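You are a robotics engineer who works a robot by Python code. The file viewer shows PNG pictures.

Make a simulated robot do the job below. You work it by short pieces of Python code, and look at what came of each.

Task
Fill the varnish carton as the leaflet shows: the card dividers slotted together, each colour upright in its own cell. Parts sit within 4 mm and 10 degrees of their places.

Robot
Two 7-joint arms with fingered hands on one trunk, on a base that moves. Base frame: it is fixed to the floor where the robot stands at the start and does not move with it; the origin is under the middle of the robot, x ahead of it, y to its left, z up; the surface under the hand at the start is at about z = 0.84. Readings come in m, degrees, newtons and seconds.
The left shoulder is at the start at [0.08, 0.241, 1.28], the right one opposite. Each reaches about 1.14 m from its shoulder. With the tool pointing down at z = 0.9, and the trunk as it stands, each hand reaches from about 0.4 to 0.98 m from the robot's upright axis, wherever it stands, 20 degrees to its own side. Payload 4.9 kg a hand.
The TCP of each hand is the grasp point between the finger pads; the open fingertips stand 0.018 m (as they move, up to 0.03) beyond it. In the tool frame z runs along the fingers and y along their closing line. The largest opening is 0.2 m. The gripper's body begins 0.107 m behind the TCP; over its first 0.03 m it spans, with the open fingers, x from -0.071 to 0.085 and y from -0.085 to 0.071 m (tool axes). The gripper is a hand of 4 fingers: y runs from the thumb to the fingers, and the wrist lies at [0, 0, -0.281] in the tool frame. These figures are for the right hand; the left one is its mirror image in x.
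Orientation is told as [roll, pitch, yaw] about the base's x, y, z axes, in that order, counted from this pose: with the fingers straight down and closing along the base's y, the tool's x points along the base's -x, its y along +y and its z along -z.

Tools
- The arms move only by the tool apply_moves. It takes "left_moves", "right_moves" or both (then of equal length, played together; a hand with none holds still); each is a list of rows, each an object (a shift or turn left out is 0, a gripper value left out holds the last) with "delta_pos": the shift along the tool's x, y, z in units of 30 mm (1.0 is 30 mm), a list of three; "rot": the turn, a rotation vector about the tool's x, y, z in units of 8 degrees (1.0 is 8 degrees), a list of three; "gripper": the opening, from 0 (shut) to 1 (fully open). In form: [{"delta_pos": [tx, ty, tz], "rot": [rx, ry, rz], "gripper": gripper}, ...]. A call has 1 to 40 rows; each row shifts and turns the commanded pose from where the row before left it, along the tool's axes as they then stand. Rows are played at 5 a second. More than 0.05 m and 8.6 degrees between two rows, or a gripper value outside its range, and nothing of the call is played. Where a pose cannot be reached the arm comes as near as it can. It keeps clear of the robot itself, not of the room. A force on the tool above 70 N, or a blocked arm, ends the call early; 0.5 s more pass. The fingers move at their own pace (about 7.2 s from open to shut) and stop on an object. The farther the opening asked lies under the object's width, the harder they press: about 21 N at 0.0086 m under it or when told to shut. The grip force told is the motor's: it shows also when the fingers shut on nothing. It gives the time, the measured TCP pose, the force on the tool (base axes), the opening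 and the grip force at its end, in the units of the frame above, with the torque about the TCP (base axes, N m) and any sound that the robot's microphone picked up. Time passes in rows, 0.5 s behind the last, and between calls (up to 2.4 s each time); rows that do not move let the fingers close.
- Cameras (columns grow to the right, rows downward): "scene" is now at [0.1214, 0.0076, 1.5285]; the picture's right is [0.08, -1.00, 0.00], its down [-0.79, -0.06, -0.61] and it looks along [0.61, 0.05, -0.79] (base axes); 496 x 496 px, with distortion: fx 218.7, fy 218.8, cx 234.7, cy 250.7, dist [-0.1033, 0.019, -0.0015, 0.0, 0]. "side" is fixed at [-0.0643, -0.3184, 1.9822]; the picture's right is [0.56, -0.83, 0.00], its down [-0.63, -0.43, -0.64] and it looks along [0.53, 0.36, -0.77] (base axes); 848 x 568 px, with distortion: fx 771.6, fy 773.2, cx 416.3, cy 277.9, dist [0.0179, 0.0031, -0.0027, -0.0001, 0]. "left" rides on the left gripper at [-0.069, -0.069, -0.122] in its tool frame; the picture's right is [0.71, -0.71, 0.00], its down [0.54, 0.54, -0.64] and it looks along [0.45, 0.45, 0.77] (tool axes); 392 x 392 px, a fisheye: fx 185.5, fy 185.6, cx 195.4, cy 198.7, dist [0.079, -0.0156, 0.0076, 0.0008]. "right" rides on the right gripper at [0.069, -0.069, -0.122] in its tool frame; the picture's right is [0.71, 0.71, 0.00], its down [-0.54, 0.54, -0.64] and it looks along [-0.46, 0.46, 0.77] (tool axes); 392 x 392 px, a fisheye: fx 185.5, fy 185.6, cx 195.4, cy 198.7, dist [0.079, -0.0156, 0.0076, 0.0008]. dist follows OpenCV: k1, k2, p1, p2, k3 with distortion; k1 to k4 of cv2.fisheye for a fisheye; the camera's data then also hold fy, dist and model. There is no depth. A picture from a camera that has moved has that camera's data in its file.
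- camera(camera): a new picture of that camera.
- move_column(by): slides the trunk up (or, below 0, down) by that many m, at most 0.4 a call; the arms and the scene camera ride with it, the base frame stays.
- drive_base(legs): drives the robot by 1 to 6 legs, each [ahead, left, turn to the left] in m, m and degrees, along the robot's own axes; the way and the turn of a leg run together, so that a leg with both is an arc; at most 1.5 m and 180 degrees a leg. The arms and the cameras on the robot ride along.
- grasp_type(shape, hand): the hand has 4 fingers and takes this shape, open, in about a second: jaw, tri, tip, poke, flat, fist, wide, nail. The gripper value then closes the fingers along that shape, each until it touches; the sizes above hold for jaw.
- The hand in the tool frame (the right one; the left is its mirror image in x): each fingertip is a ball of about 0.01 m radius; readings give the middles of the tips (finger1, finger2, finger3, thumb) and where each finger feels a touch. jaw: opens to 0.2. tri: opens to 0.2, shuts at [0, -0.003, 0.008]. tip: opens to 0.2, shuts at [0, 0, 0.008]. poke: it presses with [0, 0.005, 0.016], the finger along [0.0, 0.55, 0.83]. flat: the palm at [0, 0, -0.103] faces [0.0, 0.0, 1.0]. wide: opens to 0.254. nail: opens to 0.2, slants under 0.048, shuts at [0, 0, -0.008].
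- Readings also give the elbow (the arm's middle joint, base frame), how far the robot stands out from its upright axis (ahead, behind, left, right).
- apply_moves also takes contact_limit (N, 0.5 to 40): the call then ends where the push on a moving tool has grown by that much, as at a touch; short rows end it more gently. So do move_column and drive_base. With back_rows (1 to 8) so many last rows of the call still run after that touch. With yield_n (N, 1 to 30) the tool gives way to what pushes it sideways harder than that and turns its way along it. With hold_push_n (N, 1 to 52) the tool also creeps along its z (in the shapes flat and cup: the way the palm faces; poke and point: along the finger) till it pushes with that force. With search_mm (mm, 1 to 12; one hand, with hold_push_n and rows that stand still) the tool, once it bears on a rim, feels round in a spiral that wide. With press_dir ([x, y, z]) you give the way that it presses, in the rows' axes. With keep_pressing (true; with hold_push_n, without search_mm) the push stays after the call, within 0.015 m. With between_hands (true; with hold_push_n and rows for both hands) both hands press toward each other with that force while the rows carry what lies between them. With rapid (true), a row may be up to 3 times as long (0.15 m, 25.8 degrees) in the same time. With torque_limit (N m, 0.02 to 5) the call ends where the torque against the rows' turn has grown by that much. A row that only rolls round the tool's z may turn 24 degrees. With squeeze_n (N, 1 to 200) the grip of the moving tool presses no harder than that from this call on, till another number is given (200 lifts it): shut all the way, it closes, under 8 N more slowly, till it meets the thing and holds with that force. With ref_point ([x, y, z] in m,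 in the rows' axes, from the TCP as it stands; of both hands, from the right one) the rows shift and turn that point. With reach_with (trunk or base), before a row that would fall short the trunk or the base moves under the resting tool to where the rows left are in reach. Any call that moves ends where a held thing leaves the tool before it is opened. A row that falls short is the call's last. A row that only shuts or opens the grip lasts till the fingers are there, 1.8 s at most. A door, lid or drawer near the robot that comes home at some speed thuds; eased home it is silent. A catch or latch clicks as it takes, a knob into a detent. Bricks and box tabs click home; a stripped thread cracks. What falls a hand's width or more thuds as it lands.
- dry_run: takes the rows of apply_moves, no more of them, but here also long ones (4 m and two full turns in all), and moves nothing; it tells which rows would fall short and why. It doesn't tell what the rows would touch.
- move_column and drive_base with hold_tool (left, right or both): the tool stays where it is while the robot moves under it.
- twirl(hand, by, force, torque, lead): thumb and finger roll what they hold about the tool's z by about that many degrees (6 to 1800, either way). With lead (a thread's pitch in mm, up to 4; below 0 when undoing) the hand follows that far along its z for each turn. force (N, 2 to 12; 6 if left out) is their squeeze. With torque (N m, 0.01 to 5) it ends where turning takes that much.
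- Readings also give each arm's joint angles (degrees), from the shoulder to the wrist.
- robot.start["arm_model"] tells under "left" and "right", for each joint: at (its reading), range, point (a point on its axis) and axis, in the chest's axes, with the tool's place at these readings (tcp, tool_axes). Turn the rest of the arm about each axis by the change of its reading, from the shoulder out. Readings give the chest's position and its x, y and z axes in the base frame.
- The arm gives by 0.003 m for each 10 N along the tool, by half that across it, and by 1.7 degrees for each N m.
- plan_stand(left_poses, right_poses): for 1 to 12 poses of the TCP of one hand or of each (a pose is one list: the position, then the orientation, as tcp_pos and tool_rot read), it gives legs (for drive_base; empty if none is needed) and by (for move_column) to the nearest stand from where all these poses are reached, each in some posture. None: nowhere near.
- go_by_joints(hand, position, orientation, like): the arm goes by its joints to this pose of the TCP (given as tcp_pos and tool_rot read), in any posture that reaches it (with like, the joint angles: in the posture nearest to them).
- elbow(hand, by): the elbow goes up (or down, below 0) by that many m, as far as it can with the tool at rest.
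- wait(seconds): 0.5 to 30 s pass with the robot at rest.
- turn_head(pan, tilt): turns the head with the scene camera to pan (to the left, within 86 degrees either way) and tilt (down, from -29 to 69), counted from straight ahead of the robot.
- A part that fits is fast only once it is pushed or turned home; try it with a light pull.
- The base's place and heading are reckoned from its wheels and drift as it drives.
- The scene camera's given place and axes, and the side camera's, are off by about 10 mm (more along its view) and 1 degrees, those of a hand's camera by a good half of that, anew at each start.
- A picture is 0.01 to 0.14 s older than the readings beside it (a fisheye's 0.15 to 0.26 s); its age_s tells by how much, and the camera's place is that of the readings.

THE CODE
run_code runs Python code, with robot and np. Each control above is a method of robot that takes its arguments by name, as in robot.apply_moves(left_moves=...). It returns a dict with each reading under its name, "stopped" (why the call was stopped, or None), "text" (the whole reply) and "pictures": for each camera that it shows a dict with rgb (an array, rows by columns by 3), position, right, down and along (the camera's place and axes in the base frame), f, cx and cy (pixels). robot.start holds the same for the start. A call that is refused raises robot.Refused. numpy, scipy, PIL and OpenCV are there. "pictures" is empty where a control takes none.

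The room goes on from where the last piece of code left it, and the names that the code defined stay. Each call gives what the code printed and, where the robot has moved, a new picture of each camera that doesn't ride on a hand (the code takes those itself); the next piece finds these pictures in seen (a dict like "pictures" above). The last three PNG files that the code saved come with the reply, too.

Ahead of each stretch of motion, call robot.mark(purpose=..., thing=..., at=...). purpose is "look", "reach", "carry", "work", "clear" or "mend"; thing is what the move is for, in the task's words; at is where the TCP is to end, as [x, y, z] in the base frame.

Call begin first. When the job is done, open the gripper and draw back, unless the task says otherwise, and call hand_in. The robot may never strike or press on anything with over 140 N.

Request:
begin()

```text
The code runs in /workdir/runs/start0.
clock: 0.0
left_tcp_pos: [0.5462, 0.3437, 1.1846]
left_tool_rot: [-0.1, 0.1, 0.0]
left_ft_force: [1.1, 0.2, -0.1]
left_moment: [-0.01, 0.0, 0.0]
left_opening: 0.2002
left_finger_force: 0.1
left_shape: jaw
left_fingertips: [[-0.11, -0.0003, 0.0078], [0.0003, 0.1103, 0.0079], [0.1101, 0.0, 0.008], [-0.0006, -0.1101, 0.0082]]
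left_joint angles: [64.6, 88.0, -62.0, 119.3, 102.5, -115.2, 146.9]
left_elbow: [0.3012, 0.6304, 1.2856]
right_tcp_pos: [0.6817, -0.2094, 1.1994]
right_tool_rot: [-0.1, 0.1, 0.1]
right_ft_force: [-0.3, -0.6, 0.3]
right_moment: [-0.05, -0.02, 0.0]
right_opening: 0.1998
right_finger_force: 0.1
right_shape: jaw
right_fingertips: [[0.1088, 0.0006, 0.0085], [-0.0002, 0.1094, 0.0088], [-0.1086, 0.0007, 0.0077], [0.0004, -0.1098, 0.0076]]
right_joint angles: [40.8, 90.6, -64.3, 97.7, 94.2, -115.3, -32.1]
right_elbow: [0.4426, -0.5026, 1.3007]
trunk travel left (down, up): [-0.298, 0.542]
robot x, y, heading: [-0.0019, -0.0035, -0.0]
stands out: [0.801, 0.3, 0.718, 0.593]
chest position: [0.0062, 0.0011, 1.2798]
chest axes: [[1.0, 0.0, -0.0046], [0.0, 1.0, -0.0006], [0.0046, 0.0006, 1.0]]
head pan, tilt: [4.5, 51.8]
at 0 s; pictures: scene, side
```

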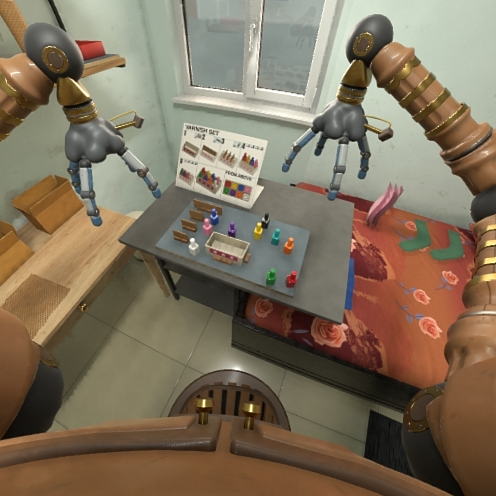

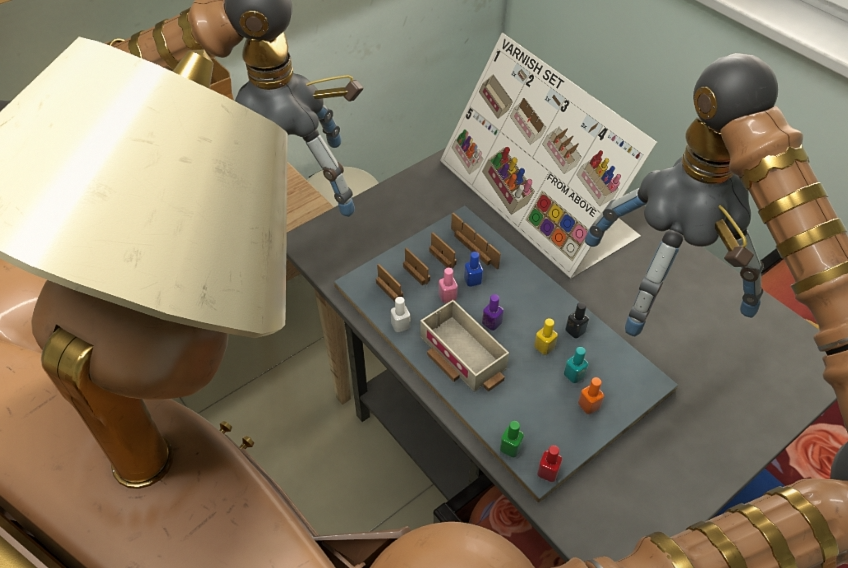

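```python
from PIL import Image
import cv2, json
print(robot.start.keys())
P={}
for c in ['scene','side','left','right']:
    r=robot.camera(camera=c)
    P[c]=r['pictures'][c]
    print(c,{k:v for k,v in P[c].items() if k!='rgb'})
    Image.fromarray(P[c]['rgb']).save(f'{c}0.png')
print(json.dumps(robot.start['arm_model']))
def crop(pic,box,s,name):
    im=Image.fromarray(pic['rgb'] if isinstance(pic,dict) else pic).crop(box)
    im=im.resize((im.width*s,im.height*s),Image.BICUBIC); im.save(name)
crop(P['side'],(430,20,670,290),4,'a.png')
crop(P['side'],(340,190,640,500),4,'b.png')
Image.fromarray(np.hstack([P['left']['rgb'],P['right']['rgb']])).resize((1568,784),Image.BICUBIC).save('c.png')
```

```text
dict_keys(['stopped', 'text', 'clock', 'left_tcp_pos', 'left_tool_rot', 'left_ft_force', 'left_moment', 'left_opening', 'left_finger_force', 'left_shape', 'left_fingertips', 'left_joint angles', 'left_elbow', 'right_tcp_pos', 'right_tool_rot', 'right_ft_force', 'right_moment', 'right_opening', 'right_finger_force', 'right_shape', 'right_fingertips', 'right_joint angles', 'right_elbow', 'trunk travel left (down, up)', 'robot x, y, heading', 'stands out', 'chest position', 'chest axes', 'head pan, tilt', 'pictures', 'arm_model'])
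scene {'position': array([0.1214, 0.0076, 1.5285]), 'right': array([ 7.930e-02, -9.969e-01,  3.000e-04]), 'down': array([-0.7863, -0.0627, -0.6147]), 'along': array([ 0.6128,  0.0485, -0.7888]), 'f': 218.7, 'cx': 234.7, 'cy': 250.7, 'fy': 218.8, 'dist': array([-0.1033,  0.019 , -0.0015,  0.    ,  0.    ]), 'model': 'radial', 'age_s': 0.023}
side {'position': array([-0.0643, -0.3184,  1.9822]), 'right': array([ 0.5626, -0.8268,  0.    ]), 'down': array([-0.6336, -0.4311, -0.6425]), 'along': array([ 0.5312,  0.3614, -0.7663]), 'f': 771.6, 'cx': 416.3, 'cy': 277.9, 'fy': 773.2, 'dist': array([ 0.0179,  0.0031, -0.0027, -0.0001,  0.    ]), 'model': 'radial', 'age_s': 0.043}
left {'position': array([0.6164, 0.2722, 1.3072]), 'right': array([-0.707 , -0.7072,  0.0019]), 'down': array([-0.5401,  0.5418,  0.644 ]), 'along': array([-0.4564,  0.4543, -0.765 ]), 'f': 185.5, 'cx': 195.4, 'cy': 198.7, 'fy': 185.6, 'dist': array([ 0.079 , -0.0156,  0.0076,  0.0008]), 'model': 'fisheye', 'age_s': 0.191}
right {'position': array([ 0.6143, -0.2793,  1.3209]), 'right': array([-0.7071,  0.7071, -0.0008]), 'down': array([0.5417, 0.5425, 0.6421]), 'along': array([ 0.4545,  0.4536, -0.7666]), 'f': 185.5, 'cx': 195.4, 'cy': 198.7, 'fy': 185.6, 'dist': array([ 0.079 , -0.0156,  0.0076,  0.0008]), 'model': 'fisheye', 'age_s': 0.25}
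{"left": {"at": [64.6, 87.95, -61.95, 119.26, 102.51, -115.2, 146.93], "range": [[-107.0, 107.0], [-66.0, 124.0], [-147.0, 147.0], [2.0, 147.0], [-164.0, 164.0], [-115.0, 115.0], [-172.0, 172.0]], "point": [[0.0736, 0.2401, 0.1109], [0.0741, 0.2401, 0.0006], [0.1317, 0.3613, -0.0038], [0.2991, 0.6288, 0.0054], [0.3956, 0.5538, 0.0705], [0.5333, 0.3409, 0.191], [0.5338, 0.341, 0.121]], "axis": [[-0.0046, -0.0006, 1.0], [0.9033, -0.429, 0.0039], [-0.4289, -0.9028, 0.0332], [0.4153, -0.2296, -0.8802], [-0.4903, 0.7585, -0.4292], [-0.838, -0.5456, -0.007], [-0.0079, -0.0006, 1.0]], "slides": [false, false, false, false, false, false, false], "tcp": [0.5355, 0.3411, -0.0897], "tool_axes": [[-1.0, 0.0, -0.0079], [0.0, 1.0, 0.0006], [0.0079, 0.0006, -1.0]]}, "right": {"at": [40.78, 90.63, -64.29, 97.68, 94.17, -115.28, -32.05], "range": [[-107.0, 107.0], [-66.0, 124.0], [-147.0, 147.0], [2.0, 147.0], [-164.0, 164.0], [-115.0, 115.0], [-172.0, 172.0]], "point": [[0.0736, -0.2418, 0.1107], [0.0741, -0.2417, 0.0003], [0.1757, -0.3294, 0.0022], [0.4368, -0.5054, 0.0247], [0.5341, -0.4272, 0.0847], [0.6678, -0.2121, 0.2057], [0.6684, -0.2121, 0.1357]], "axis": [[0.0046, 0.0006, -1.0], [-0.6531, -0.7572, -0.0035], [0.7571, -0.6531, 0.014], [-0.295, -0.3227, 0.8994], [0.4764, 0.7662, 0.4312], [0.8475, -0.5307, 0.0067], [0.0081, 0.0003, -1.0]], "slides": [false, false, false, false, false, false, false], "tcp": [0.6701, -0.2121, -0.075], "tool_axes": [[-1.0, 0.0, -0.0081], [0.0, 1.0, 0.0003], [0.0081, 0.0003, -1.0]]}}
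at 0 s; pictures: a.png, b.png, c.png
```

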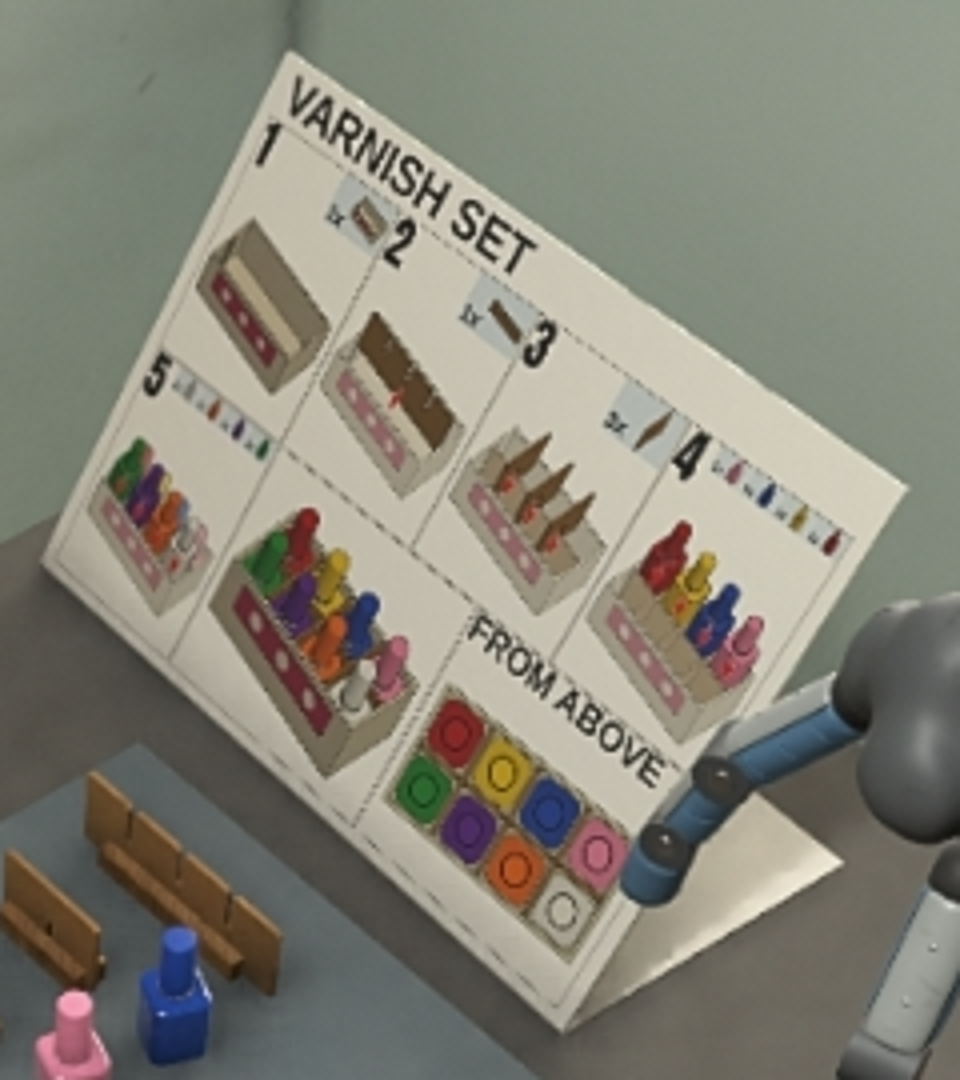

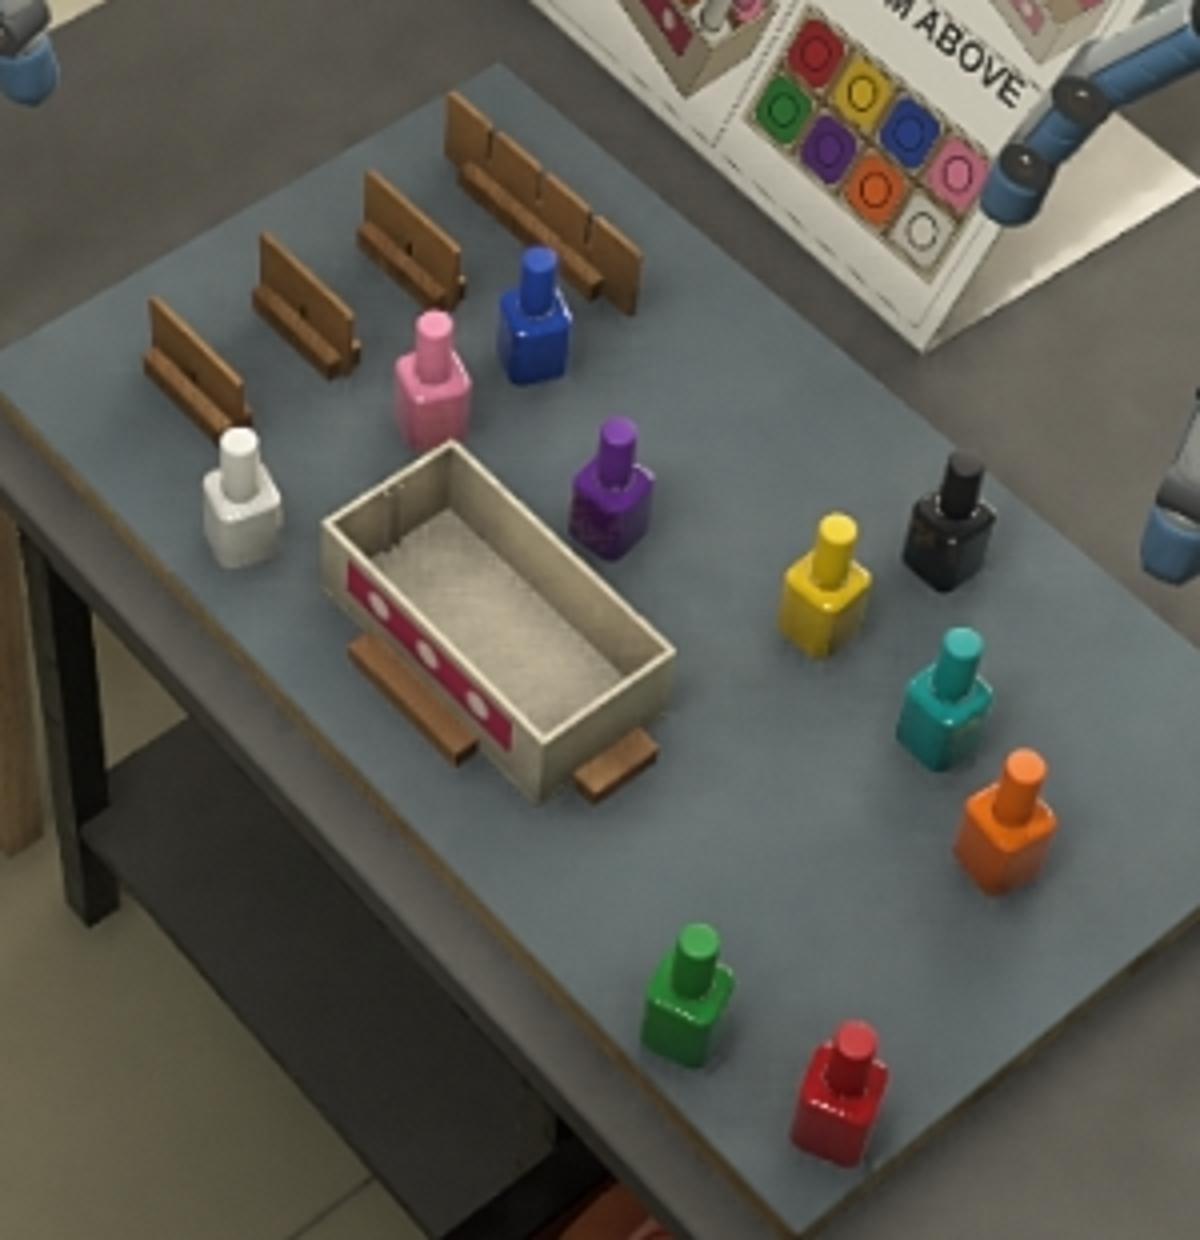

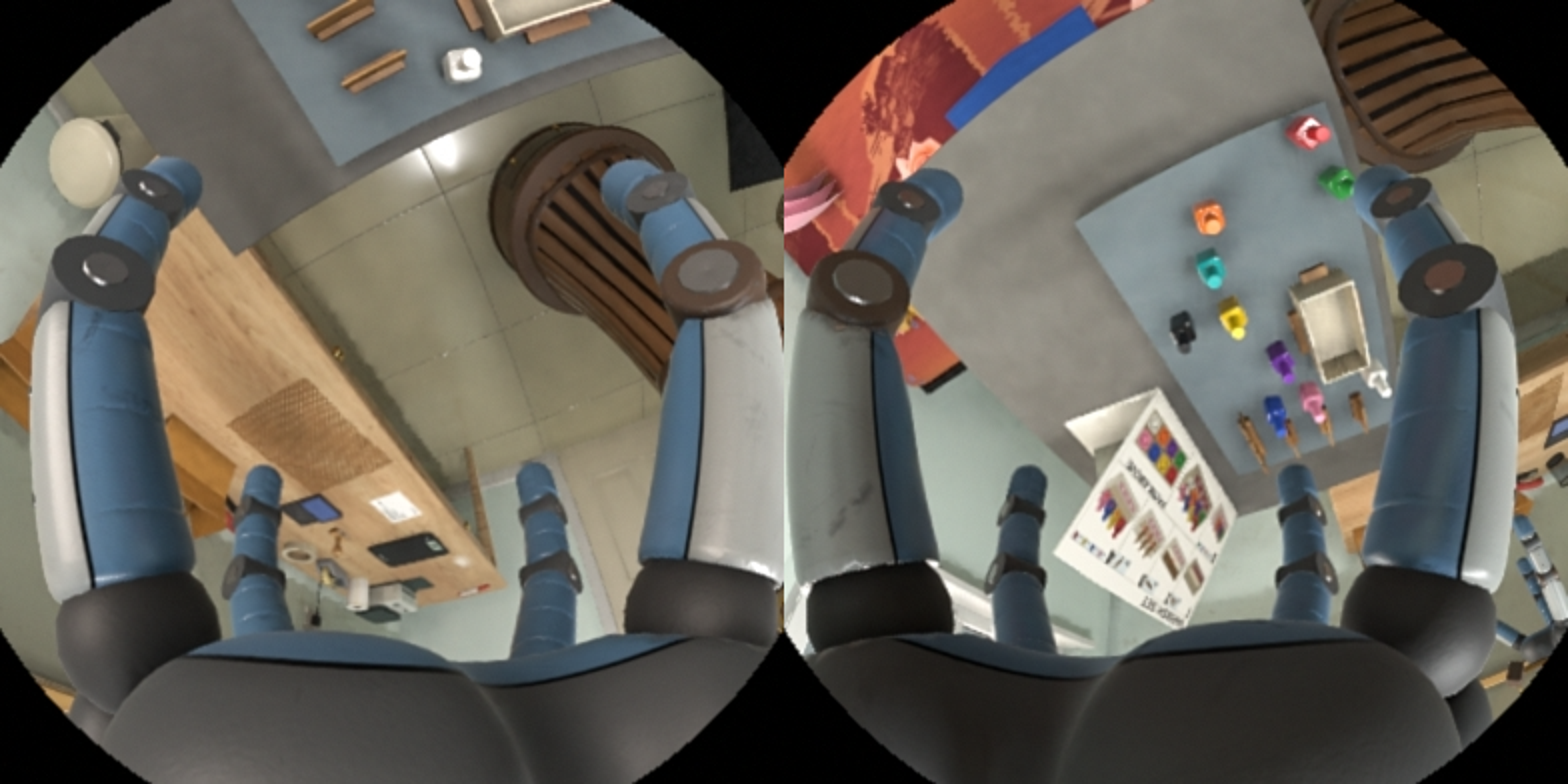

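```python
def avgpic(c,n=6):
    ps=[robot.camera(camera=c)['pictures'][c] for i in range(n)]
    p=dict(ps[-1]); p['rgb']=np.clip(np.mean([q['rgb'].astype(float) for q in ps],0)+.5,0,255).astype(np.uint8)
    return p
P={c:avgpic(c,8) for c in ['scene','side','left','right']}
def KD(p):
    K=np.array([[p['f'],0,p['cx']],[0,p['fy'],p['cy']],[0,0,1.]]); return K,np.array(p['dist'],float)
def Rc(p):
    M=np.array([p['right'],p['down'],p['along']],float).T
    u,s,vt=np.linalg.svd(M); return u@vt
def ray(p,uv):
    K,D=KD(p); uv=np.array(uv,float).reshape(-1,1,2)
    if p['model']=='fisheye': n=cv2.fisheye.undistortPoints(uv,K,D)
    else: n=cv2.undistortPointsIter(uv,K,D,None,None,(3,100,1e-9))
    n=n.reshape(-1,2); d=np.c_[n,np.ones(len(n))]@Rc(p).T
    return d/np.linalg.norm(d,axis=1)[:,None]
def proj(p,X):
    K,D=KD(p); X=(np.array(X,float).reshape(-1,3)-p['position'])@Rc(p)
    if p['model']=='fisheye':
        r=np.hypot(X[:,0],X[:,1]); th=np.arctan2(r,X[:,2]); td=th*(1+D[0]*th**2+D[1]*th**4+D[2]*th**6+D[3]*th**8)
        s=td/np.maximum(r,1e-12); return np.c_[K[0,0]*X[:,0]*s+K[0,2],K[1,1]*X[:,1]*s+K[1,2]]
    return cv2.projectPoints(X.reshape(-1,1,3),np.zeros(3),np.zeros(3),K,D)[0].reshape(-1,2)
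def onz(p,uv,z):
    d=ray(p,uv); t=(z-p['position'][2])/d[:,2]; return p['position']+d*t[:,None]
def tri(obs):
    A=np.zeros((3,3));b=np.zeros(3)
    for p,uv in obs:
        d=ray(p,uv)[0]; M=np.eye(3)-np.outer(d,d); A+=M; b+=M@p['position']
    X=np.linalg.solve(A,b); return X,[np.round(proj(p,X)[0]-uv,1) for p,uv in obs]
def gcrop(pic,box,s,name,step=10,pts=None,lines=None):
    rgb=pic['rgb'] if isinstance(pic,dict) else pic
    im=Image.fromarray(rgb).crop(box); im=np.array(im.resize((im.width*s,im.height*s),Image.BICUBIC))
    f=lambda u,v:(int(round((u-box[0]+.5)*s-.5)),int(round((v-box[1]+.5)*s-.5)))
    for u in range((box[0]//step+1)*step,box[2],step):
        x=f(u,0)[0]; cv2.line(im,(x,0),(x,8),(255,255,0),1); cv2.putText(im,str(u),(x-12,20),0,.4,(255,255,0),1)
        for v in range((box[1]//step+1)*step,box[3],step):
            cv2.circle(im,f(u,v),1,(0,255,255),-1)
    for v in range((box[1]//step+1)*step,box[3],step):
        y=f(0,v)[1]; cv2.line(im,(0,y),(8,y),(255,255,0),1); cv2.putText(im,str(v),(10,y+4),0,.4,(255,255,0),1)
    if pts is not None:
        for u,v in pts: cv2.drawMarker(im,f(u,v),(255,0,0),cv2.MARKER_CROSS,9,1)
    if lines is not None:
        for L in lines:
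            for a,b in zip(L[:-1],L[1:]): cv2.line(im,f(*a),f(*b),(0,255,0),1,cv2.LINE_AA)
    Image.fromarray(im).save(name)
src=np.float32([[502,32.5],[656.5,141.5],[571.5,277.5],[440,160.5]])
H=cv2.getPerspectiveTransform(src,np.float32([[0,0],[1400,0],[1400,1000],[0,1000]]))
Image.fromarray(cv2.warpPerspective(P['side']['rgb'],H,(1400,1000),flags=cv2.INTER_CUBIC)).save('a.png')
gcrop(P['scene'],(150,180,320,305),8,'b.png')
gcrop(P['side'],(365,200,525,400),7,'c.png')
```

```text
at 0 s; pictures: a.png, b.png, c.png
```

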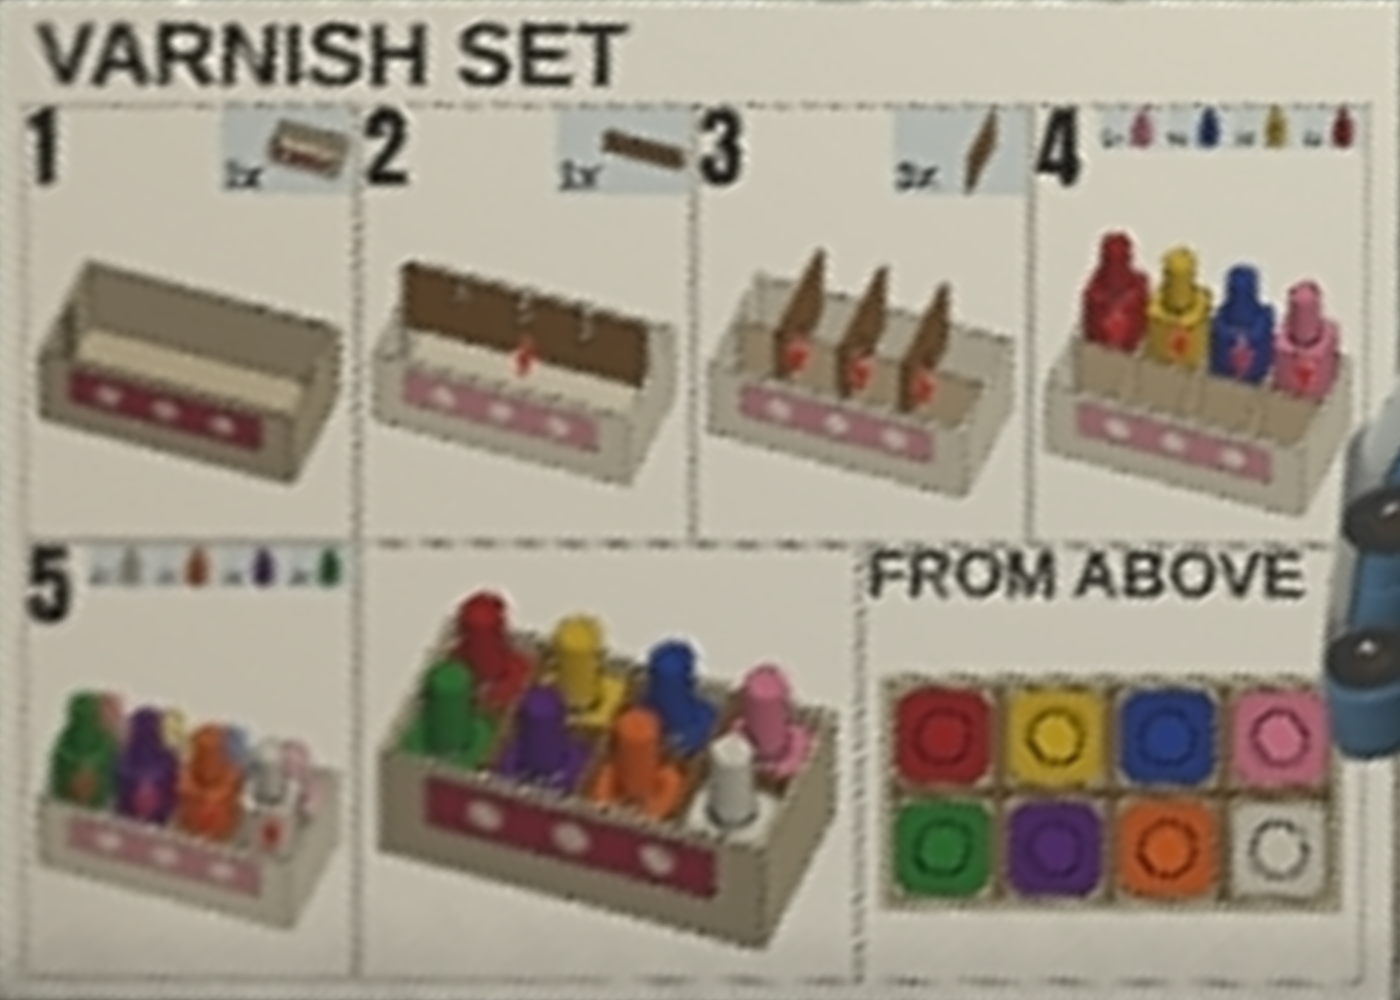

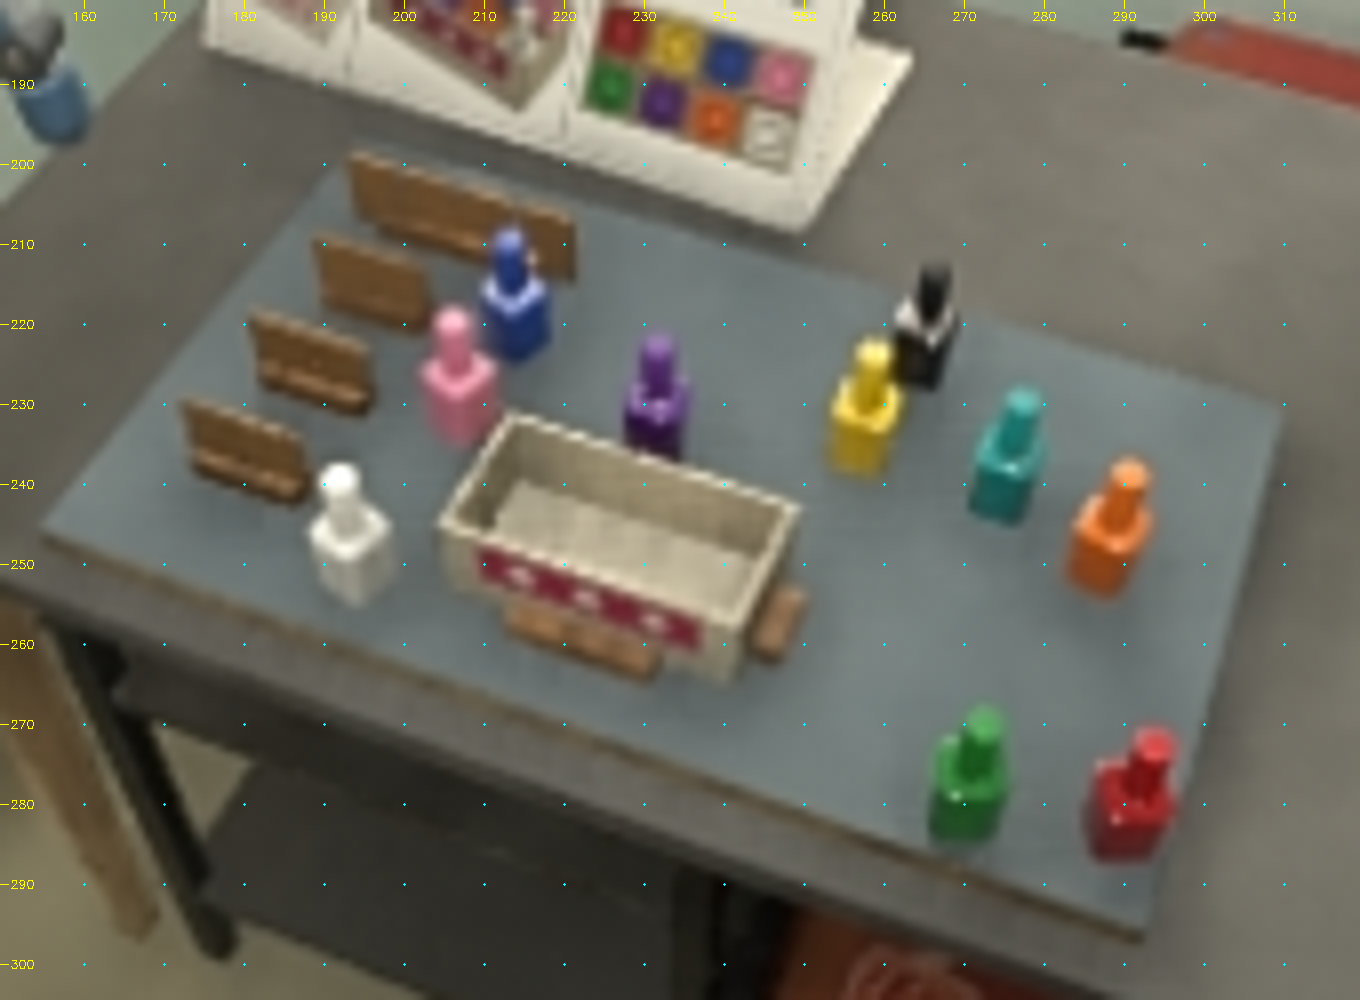

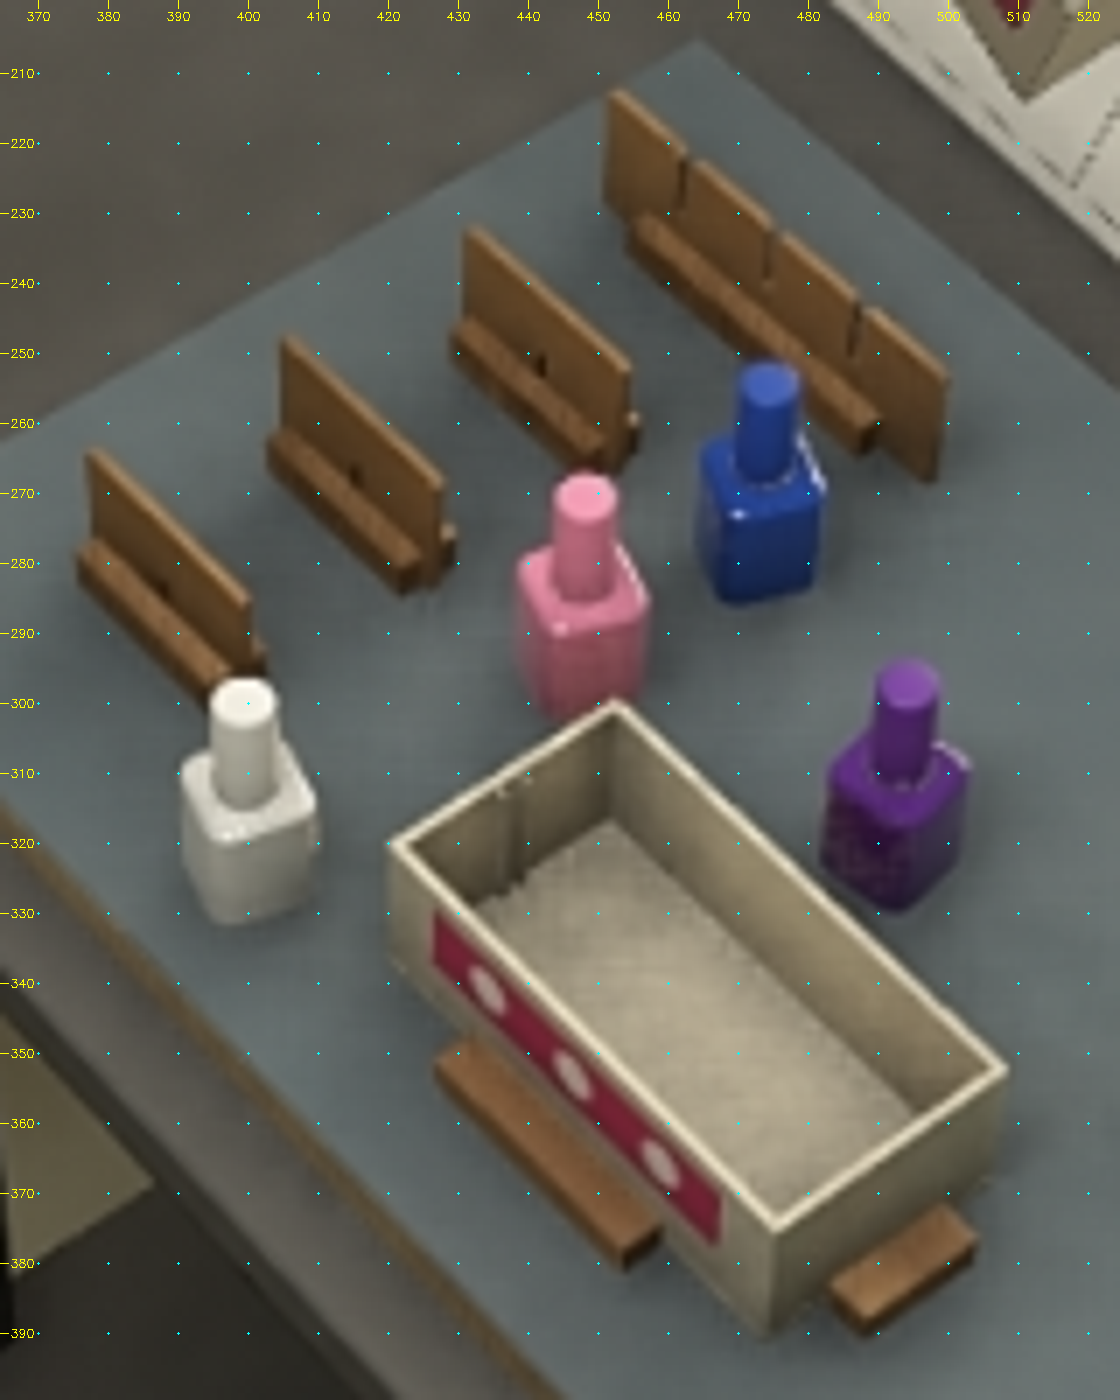

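```python
gcrop(P['right'],(135,40,315,245),6,'a.png')
gcrop(P['left'],(110,0,330,100),6,'b.png')
gcrop(P['side'],(490,290,690,510),6,'c.png')
```

```text
at 0 s; pictures: a.png, b.png, c.png
```

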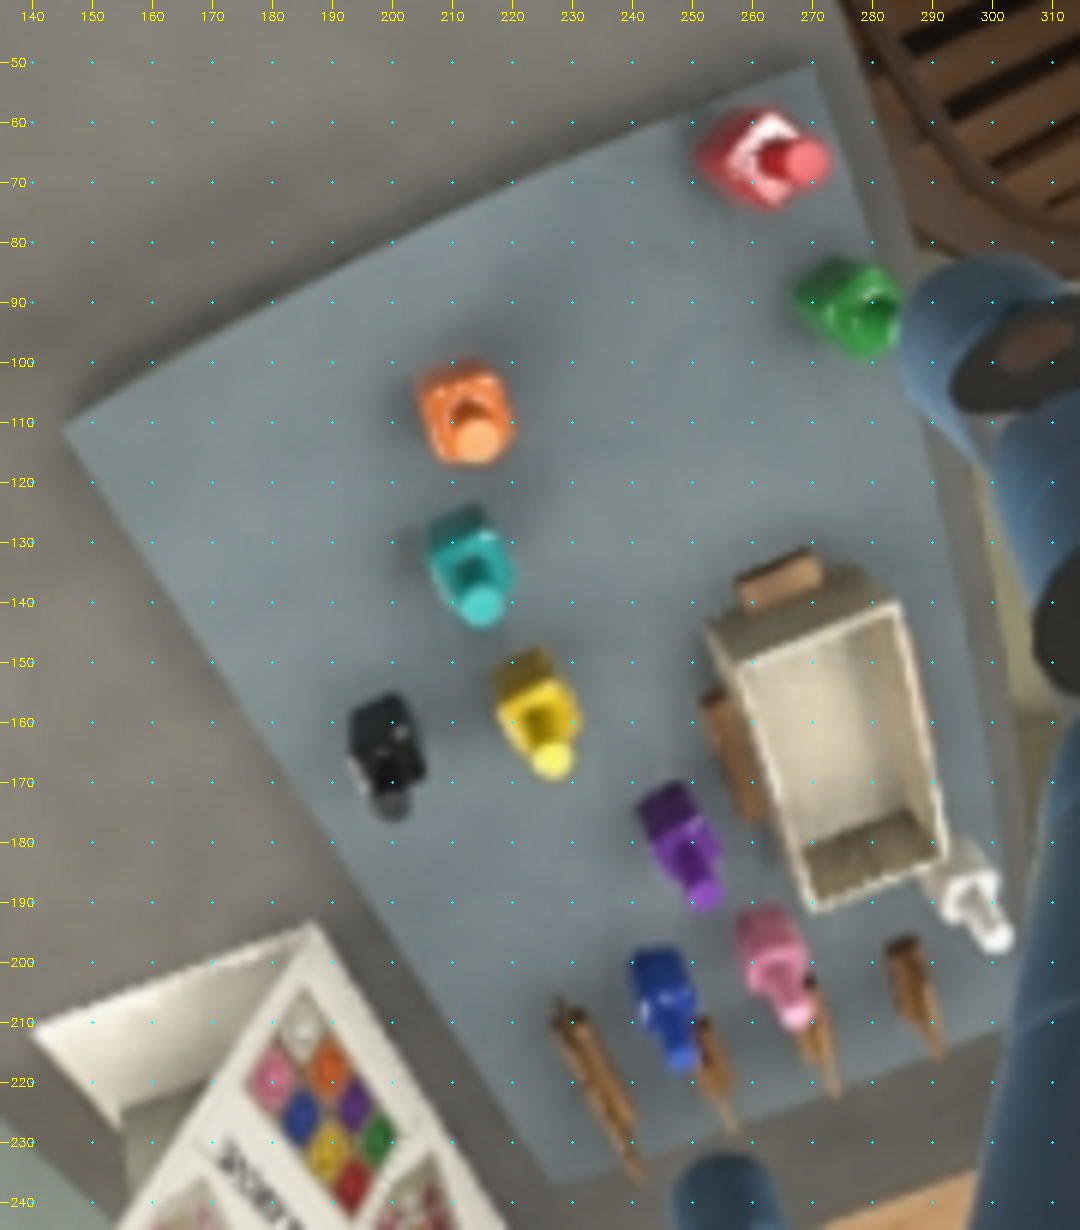

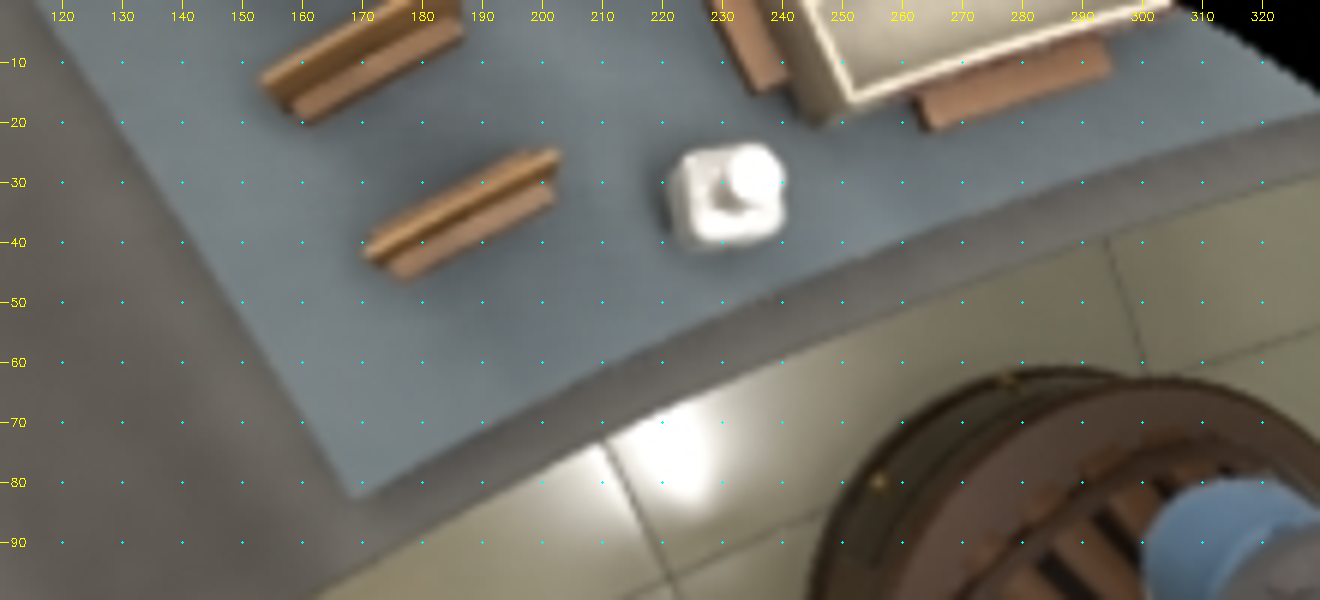

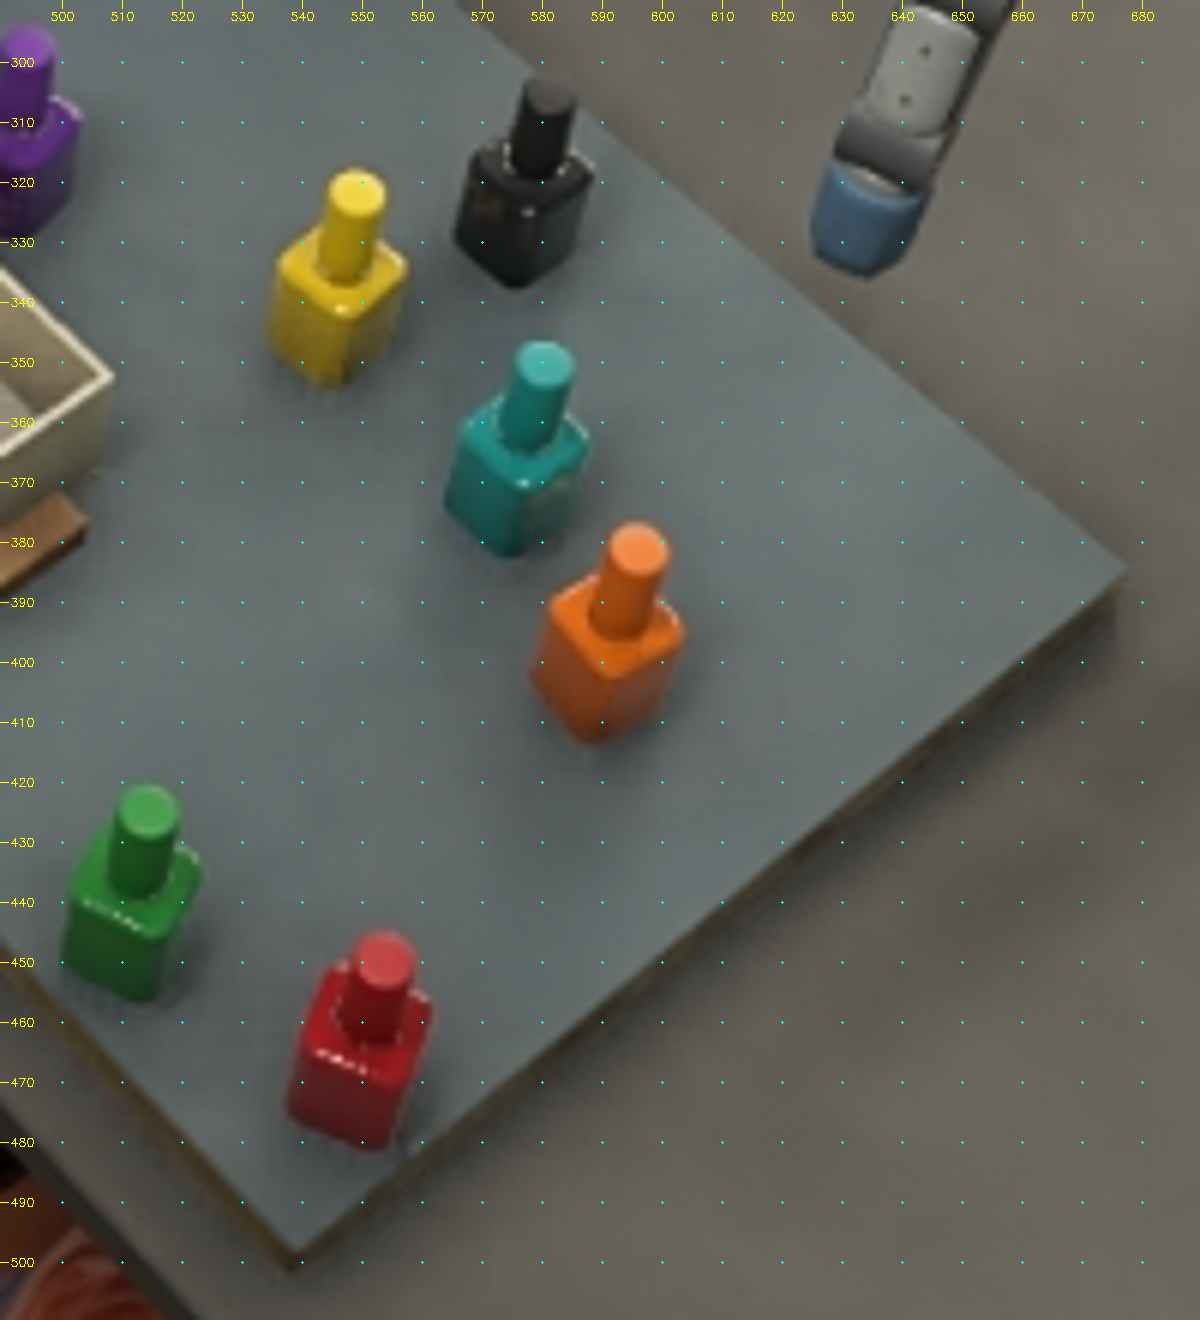

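```python
from scipy.optimize import least_squares
from scipy.spatial.transform import Rotation as Rot
def cv(box,s,d): return {k:np.array([box[0]+(x+.5)/s-.5,box[1]+(y+.5)/s-.5]) for k,(x,y) in d.items()}
O={}
O['side']={**cv((365,200),7,dict(blue=(770,384),pink=(585,497),purple=(908,684),white=(243,702),cFL=(397,846),cBL=(617,706),cBR=(1001,1069),cFR=(777,1226),Ll=(614,91),Lr=(946,376),s3l=(469,229),s3r=(627,371),s2l=(286,339),s2r=(440,488),s1l=(91,452),s1r=(246,605),mBL=(698,38))),
 **cv((490,290),6,dict(yellow=(357,192),black=(549,97),teal=(545,364),orange=(638,548),green=(148,810),red=(385,958),mBR=(1128,569),mFR=(293,1252)))}
O['scene']=cv((150,180),8,dict(blue=(510,238),pink=(453,320),purple=(658,346),white=(340,478),yellow=(874,352),black=(935,273),teal=(1023,402),orange=(1130,473),green=(986,721),red=(1154,744),cFL=(446,520),cBL=(515,418),cBR=(794,509),cFR=(739,619),Ll=(352,155),Lr=(574,215),s3l=(316,237),s3r=(425,268),s2l=(252,314),s2r=(365,347),s1l=(183,401),s1r=(299,436),mFL=(42,530),mBR=(1285,407),mFR=(1143,928)))
O['right']=cv((135,40),6,dict(red=(806,161),orange=(478,441),teal=(481,606),yellow=(553,760),black=(392,806),purple=(705,895),blue=(681,1059),pink=(796,1014),white=(996,938),cBR=(736,668),cFR=(896,607),cFL=(945,858),cBL=(815,909),mBR=(62,431),mFR=(815,63),mBL=(553,1185),Ll=(643,1180),s3l=(738,1131),s2l=(838,1096),s1l=(941,1056)))
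O['left']=cv((110,0),6,dict(white=(756,173),cFL=(853,98),s1l=(367,254),s1r=(560,154),s2l=(264,81),mFL=(355,499)))
def adj(p,d):
    q=dict(p); R=Rc(p); q['position']=np.array(p['position'])+R@d[:3]; R2=R@Rot.from_rotvec(d[3:6]).as_matrix()
    q['right'],q['down'],q['along']=R2.T; return q
cams=['side','scene','right','left']
names=sorted({k for c in cams for k in O[c]})
X0={k:tri([(P[c],O[c][k]) for c in cams if k in O[c]])[0] for k in names}
caps=['red','yellow','blue','pink','green','purple','orange','white','black','teal']
groups=[caps,['cFL','cBL','cBR','cFR'],['Ll','Lr','s1l','s1r','s2l','s2r','s3l','s3r'],['mFL','mFR','mBL','mBR']]
def res(x):
    r=[];X=dict(zip(names,x[24:].reshape(-1,3)))
    for i,c in enumerate(cams):
        d=x[6*i:6*i+6]; q=adj(P[c],d); ks=list(O[c])
        r+=list(((proj(q,[X[k] for k in ks])-np.array([O[c][k] for k in ks]))/0.3).ravel())
        s=1 if i<2 else .55
        r+=list(d[:3]/(np.array([.006,.006,.01])*s))+list(d[3:]/(np.radians(.6)*s))
    for g in groups:
        z=np.array([X[k][2] for k in g]); r+=list((z-z.mean())/.0003)
    return np.array(r)
s=least_squares(res,np.r_[np.zeros(24),np.ravel([X0[k] for k in names])],loss='soft_l1',x_scale=.01)
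X=dict(zip(names,s.x[24:].reshape(-1,3))); D={c:s.x[6*i:6*i+6] for i,c in enumerate(cams)}
np.set_printoptions(precision=4,suppress=True,linewidth=150)
print(s.cost)
for c in cams: print(c,D[c][:3]*1000,np.degrees(D[c][3:]))
for k in names: print(k,X[k],X0[k])
for a,b in [('cFL','cFR'),('cBL','cBR'),('cFL','cBL'),('cFR','cBR'),('Ll','Lr'),('s1l','s1r'),('s2l','s2r'),('s3l','s3r'),('mFL','mFR'),('mBL','mBR'),('mFR','mBR')]:
    v=X[b]-X[a]; print(a,b,round(np.linalg.norm(v),4),round(np.degrees(np.arctan2(v[1],v[0])),1),(X[a]+X[b])/2)
```

```text
25.84222129572536
side [1.4903 1.4435 1.8489] [ 0.5452 -0.012   0.2439]
scene [14.5257  1.4548 -2.6109] [-0.1203  0.5426 -0.8209]
right [ 1.6374  0.7464 -2.0352] [-0.8885  0.5225  0.2316]
left [-1.8812 -0.4358  0.8893] [ 0.0678 -0.2326  0.0075]
Ll [0.8728 0.2314 0.9079] [0.8866 0.2457 0.8847]
Lr [0.8318 0.1002 0.9079] [0.8479 0.1146 0.8864]
black [ 0.7806 -0.0885  0.9356] [ 0.799  -0.0798  0.9035]
blue [0.7809 0.1261 0.9356] [0.7936 0.1393 0.9126]
cBL [0.6831 0.1109 0.9124] [0.6916 0.1233 0.8895]
cBR [ 0.6403 -0.0256  0.9123] [ 0.6491 -0.0161  0.8857]
cFL [0.6156 0.1324 0.9124] [0.6155 0.1358 0.9042]
cFR [ 0.572  -0.0039  0.9124] [0.5771 0.0049 0.8917]
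green [ 0.5137 -0.1071  0.9356] [ 0.5484 -0.0968  0.87  ]
mBL [0.947 0.247 0.861] [0.9595 0.2549 0.8301]
mBR [ 0.7777 -0.2839  0.861 ] [ 0.7966 -0.2851  0.8254]
mFL [0.632  0.3433 0.861 ] [0.6244 0.3466 0.8844]
mFR [ 0.4639 -0.1851  0.8611] [ 0.4658 -0.1816  0.8406]
orange [ 0.6549 -0.1764  0.9356] [ 0.6643 -0.172   0.9104]
pink [0.7207 0.1449 0.9356] [0.7312 0.1583 0.9127]
purple [0.7132 0.045  0.9356] [0.7237 0.0561 0.9121]
red [ 0.5099 -0.1765  0.9356] [ 0.5128 -0.1722  0.9157]
s1l [0.6816 0.2745 0.9078] [0.6832 0.28   0.8955]
s1r [0.6614 0.2108 0.9079] [0.6554 0.2148 0.9135]
s2l [0.7437 0.2547 0.9079] [0.7463 0.26   0.8961]
s2r [0.723  0.191  0.9079] [0.7331 0.2062 0.8913]
s3l [0.8051 0.2358 0.9079] [0.817  0.2507 0.8847]
s3r [0.7855 0.1722 0.9079] [0.7984 0.1878 0.888 ]
teal [ 0.6954 -0.1292  0.9356] [ 0.7078 -0.1227  0.9073]
white [0.6167 0.1784 0.9356] [0.6166 0.1821 0.9269]
yellow [ 0.7193 -0.0587  0.9356] [ 0.7316 -0.0499  0.9096]
cFL cFR 0.1431 -107.7 [0.5938 0.0643 0.9124]
cBL cBR 0.143 -107.4 [0.6617 0.0426 0.9124]
cFL cBL 0.0708 -17.7 [0.6494 0.1217 0.9124]
cFR cBR 0.0716 -17.6 [ 0.6062 -0.0148  0.9124]
Ll Lr 0.1375 -107.3 [0.8523 0.1658 0.9079]
s1l s1r 0.0668 -107.6 [0.6715 0.2427 0.9078]
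s2l s2r 0.0669 -108.0 [0.7334 0.2228 0.9079]
s3l s3r 0.0666 -107.1 [0.7953 0.204  0.9079]
mFL mFR 0.5546 -107.6 [0.5479 0.0791 0.861 ]
mBL mBR 0.5573 -107.7 [ 0.8624 -0.0184  0.861 ]
mFR mBR 0.329 -17.5 [ 0.6208 -0.2345  0.8611]
at 0 s; pictures: none, as the robot has not moved
```

```python
R0=np.diag([-1.,1,-1])
def Rrpy(rpy): return Rot.from_euler('xyz',rpy,degrees=True).as_matrix()@R0
def rpy(R): return Rot.from_matrix(R@R0.T).as_euler('xyz',degrees=True)
def Ry(y): return Rrpy([0,0,y])
c4,s4,q=np.cos(np.radians(40)),np.sin(np.radians(40)),np.sqrt(.5)
MOUNT={'left':(np.array([-.069,-.069,-.122]),np.array([[q,-q,0],[q*c4,q*c4,-s4],[q*s4,q*s4,c4]]).T),
       'right':(np.array([.069,-.069,-.122]),np.array([[q,q,0],[-q*c4,q*c4,-s4],[-q*s4,q*s4,c4]]).T)}
def pose_of(p,h):
    t,M=MOUNT[h]; R=Rc(p)@M.T; return np.array(p['position'])-R@t,R
def pose(h): return pose_of(robot.camera(camera=h)['pictures'][h],h)
for h in ['left','right']:
    p,R=pose(h); print(h,p,rpy(R),robot.start[h+'_tcp_pos'])
r=robot.camera(camera='left'); print(r['text']); print(r.keys())
def rows_from(p,R,poses,grips=None):
    rows=[]
    for i,(p2,R2) in enumerate(poses):
        row={'delta_pos':[float(x) for x in R.T@(p2-p)/.03],'rot':[float(x) for x in np.degrees(Rot.from_matrix(R.T@R2).as_rotvec())/8]}
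        if grips is not None and grips[i] is not None: row['gripper']=float(grips[i])
        rows.append(row); p,R=p2,R2
    return rows
p,R=pose('left')
seq=[([.852,.166,.96],-62.6),([.852,.166,.9],-62.6),([.852,.166,1.0],-62.6),([.628,.053,1.0],-62.6),([.628,.053,.9],-62.6),([.6715,.243,.9],-62.6),([.617,.02,.9],-152.6),([.51,-.176,.92],-152.6),([.655,-.176,.92],-152.6)]
print(robot.dry_run(left_moves=rows_from(p,R,[(np.array(a),Ry(b)) for a,b in seq]))['text'])
C={c:adj(P[c],D[c]) for c in cams}
print(onz(C['side'],[[440,160.5],[571.5,277.5]],.85))
print(tri([(C['side'],[502,32.5]),(C['scene'],[184,122.5])]),tri([(C['side'],[656.5,141.5]),(C['scene'],[263.5,140])]))
```

```text
left [0.5471 0.3412 1.1854] [-0.0132  0.1412  0.005 ] [0.5462, 0.3437, 1.1846]
right [ 0.6833 -0.2104  1.1988] [-0.0695  0.0026  0.0007] [0.6817, -0.2094, 1.1994]
taken
dict_keys(['stopped', 'text', 'taken', 'pictures'])
left hand would fall short: row 9 (row 9: the arm would meet the other arm; short by 0.125 m and 0.0 degrees; the last pose is in reach with the trunk moved by 0.05 m; with reach_with the robot looks for a place from which the rows are in reach)
left fingertips at the last pose, as now bent (base frame): [[0.556, -0.226, 0.912], [0.704, -0.273, 0.912], [0.751, -0.125, 0.913], [0.603, -0.078, 0.912]]
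[[ 1.0462  0.3711  0.85  ]
 [ 0.9022 -0.0235  0.85  ]]
(array([1.1852, 0.318 , 1.1112]), [array([0.2, 0.2]), array([-0.1, -0.1])]) (array([ 1.0696, -0.0631,  1.0928]), [array([-1.5, -3.2]), array([0.9, 1.1])])
at 0 s; pictures: scene, side
```

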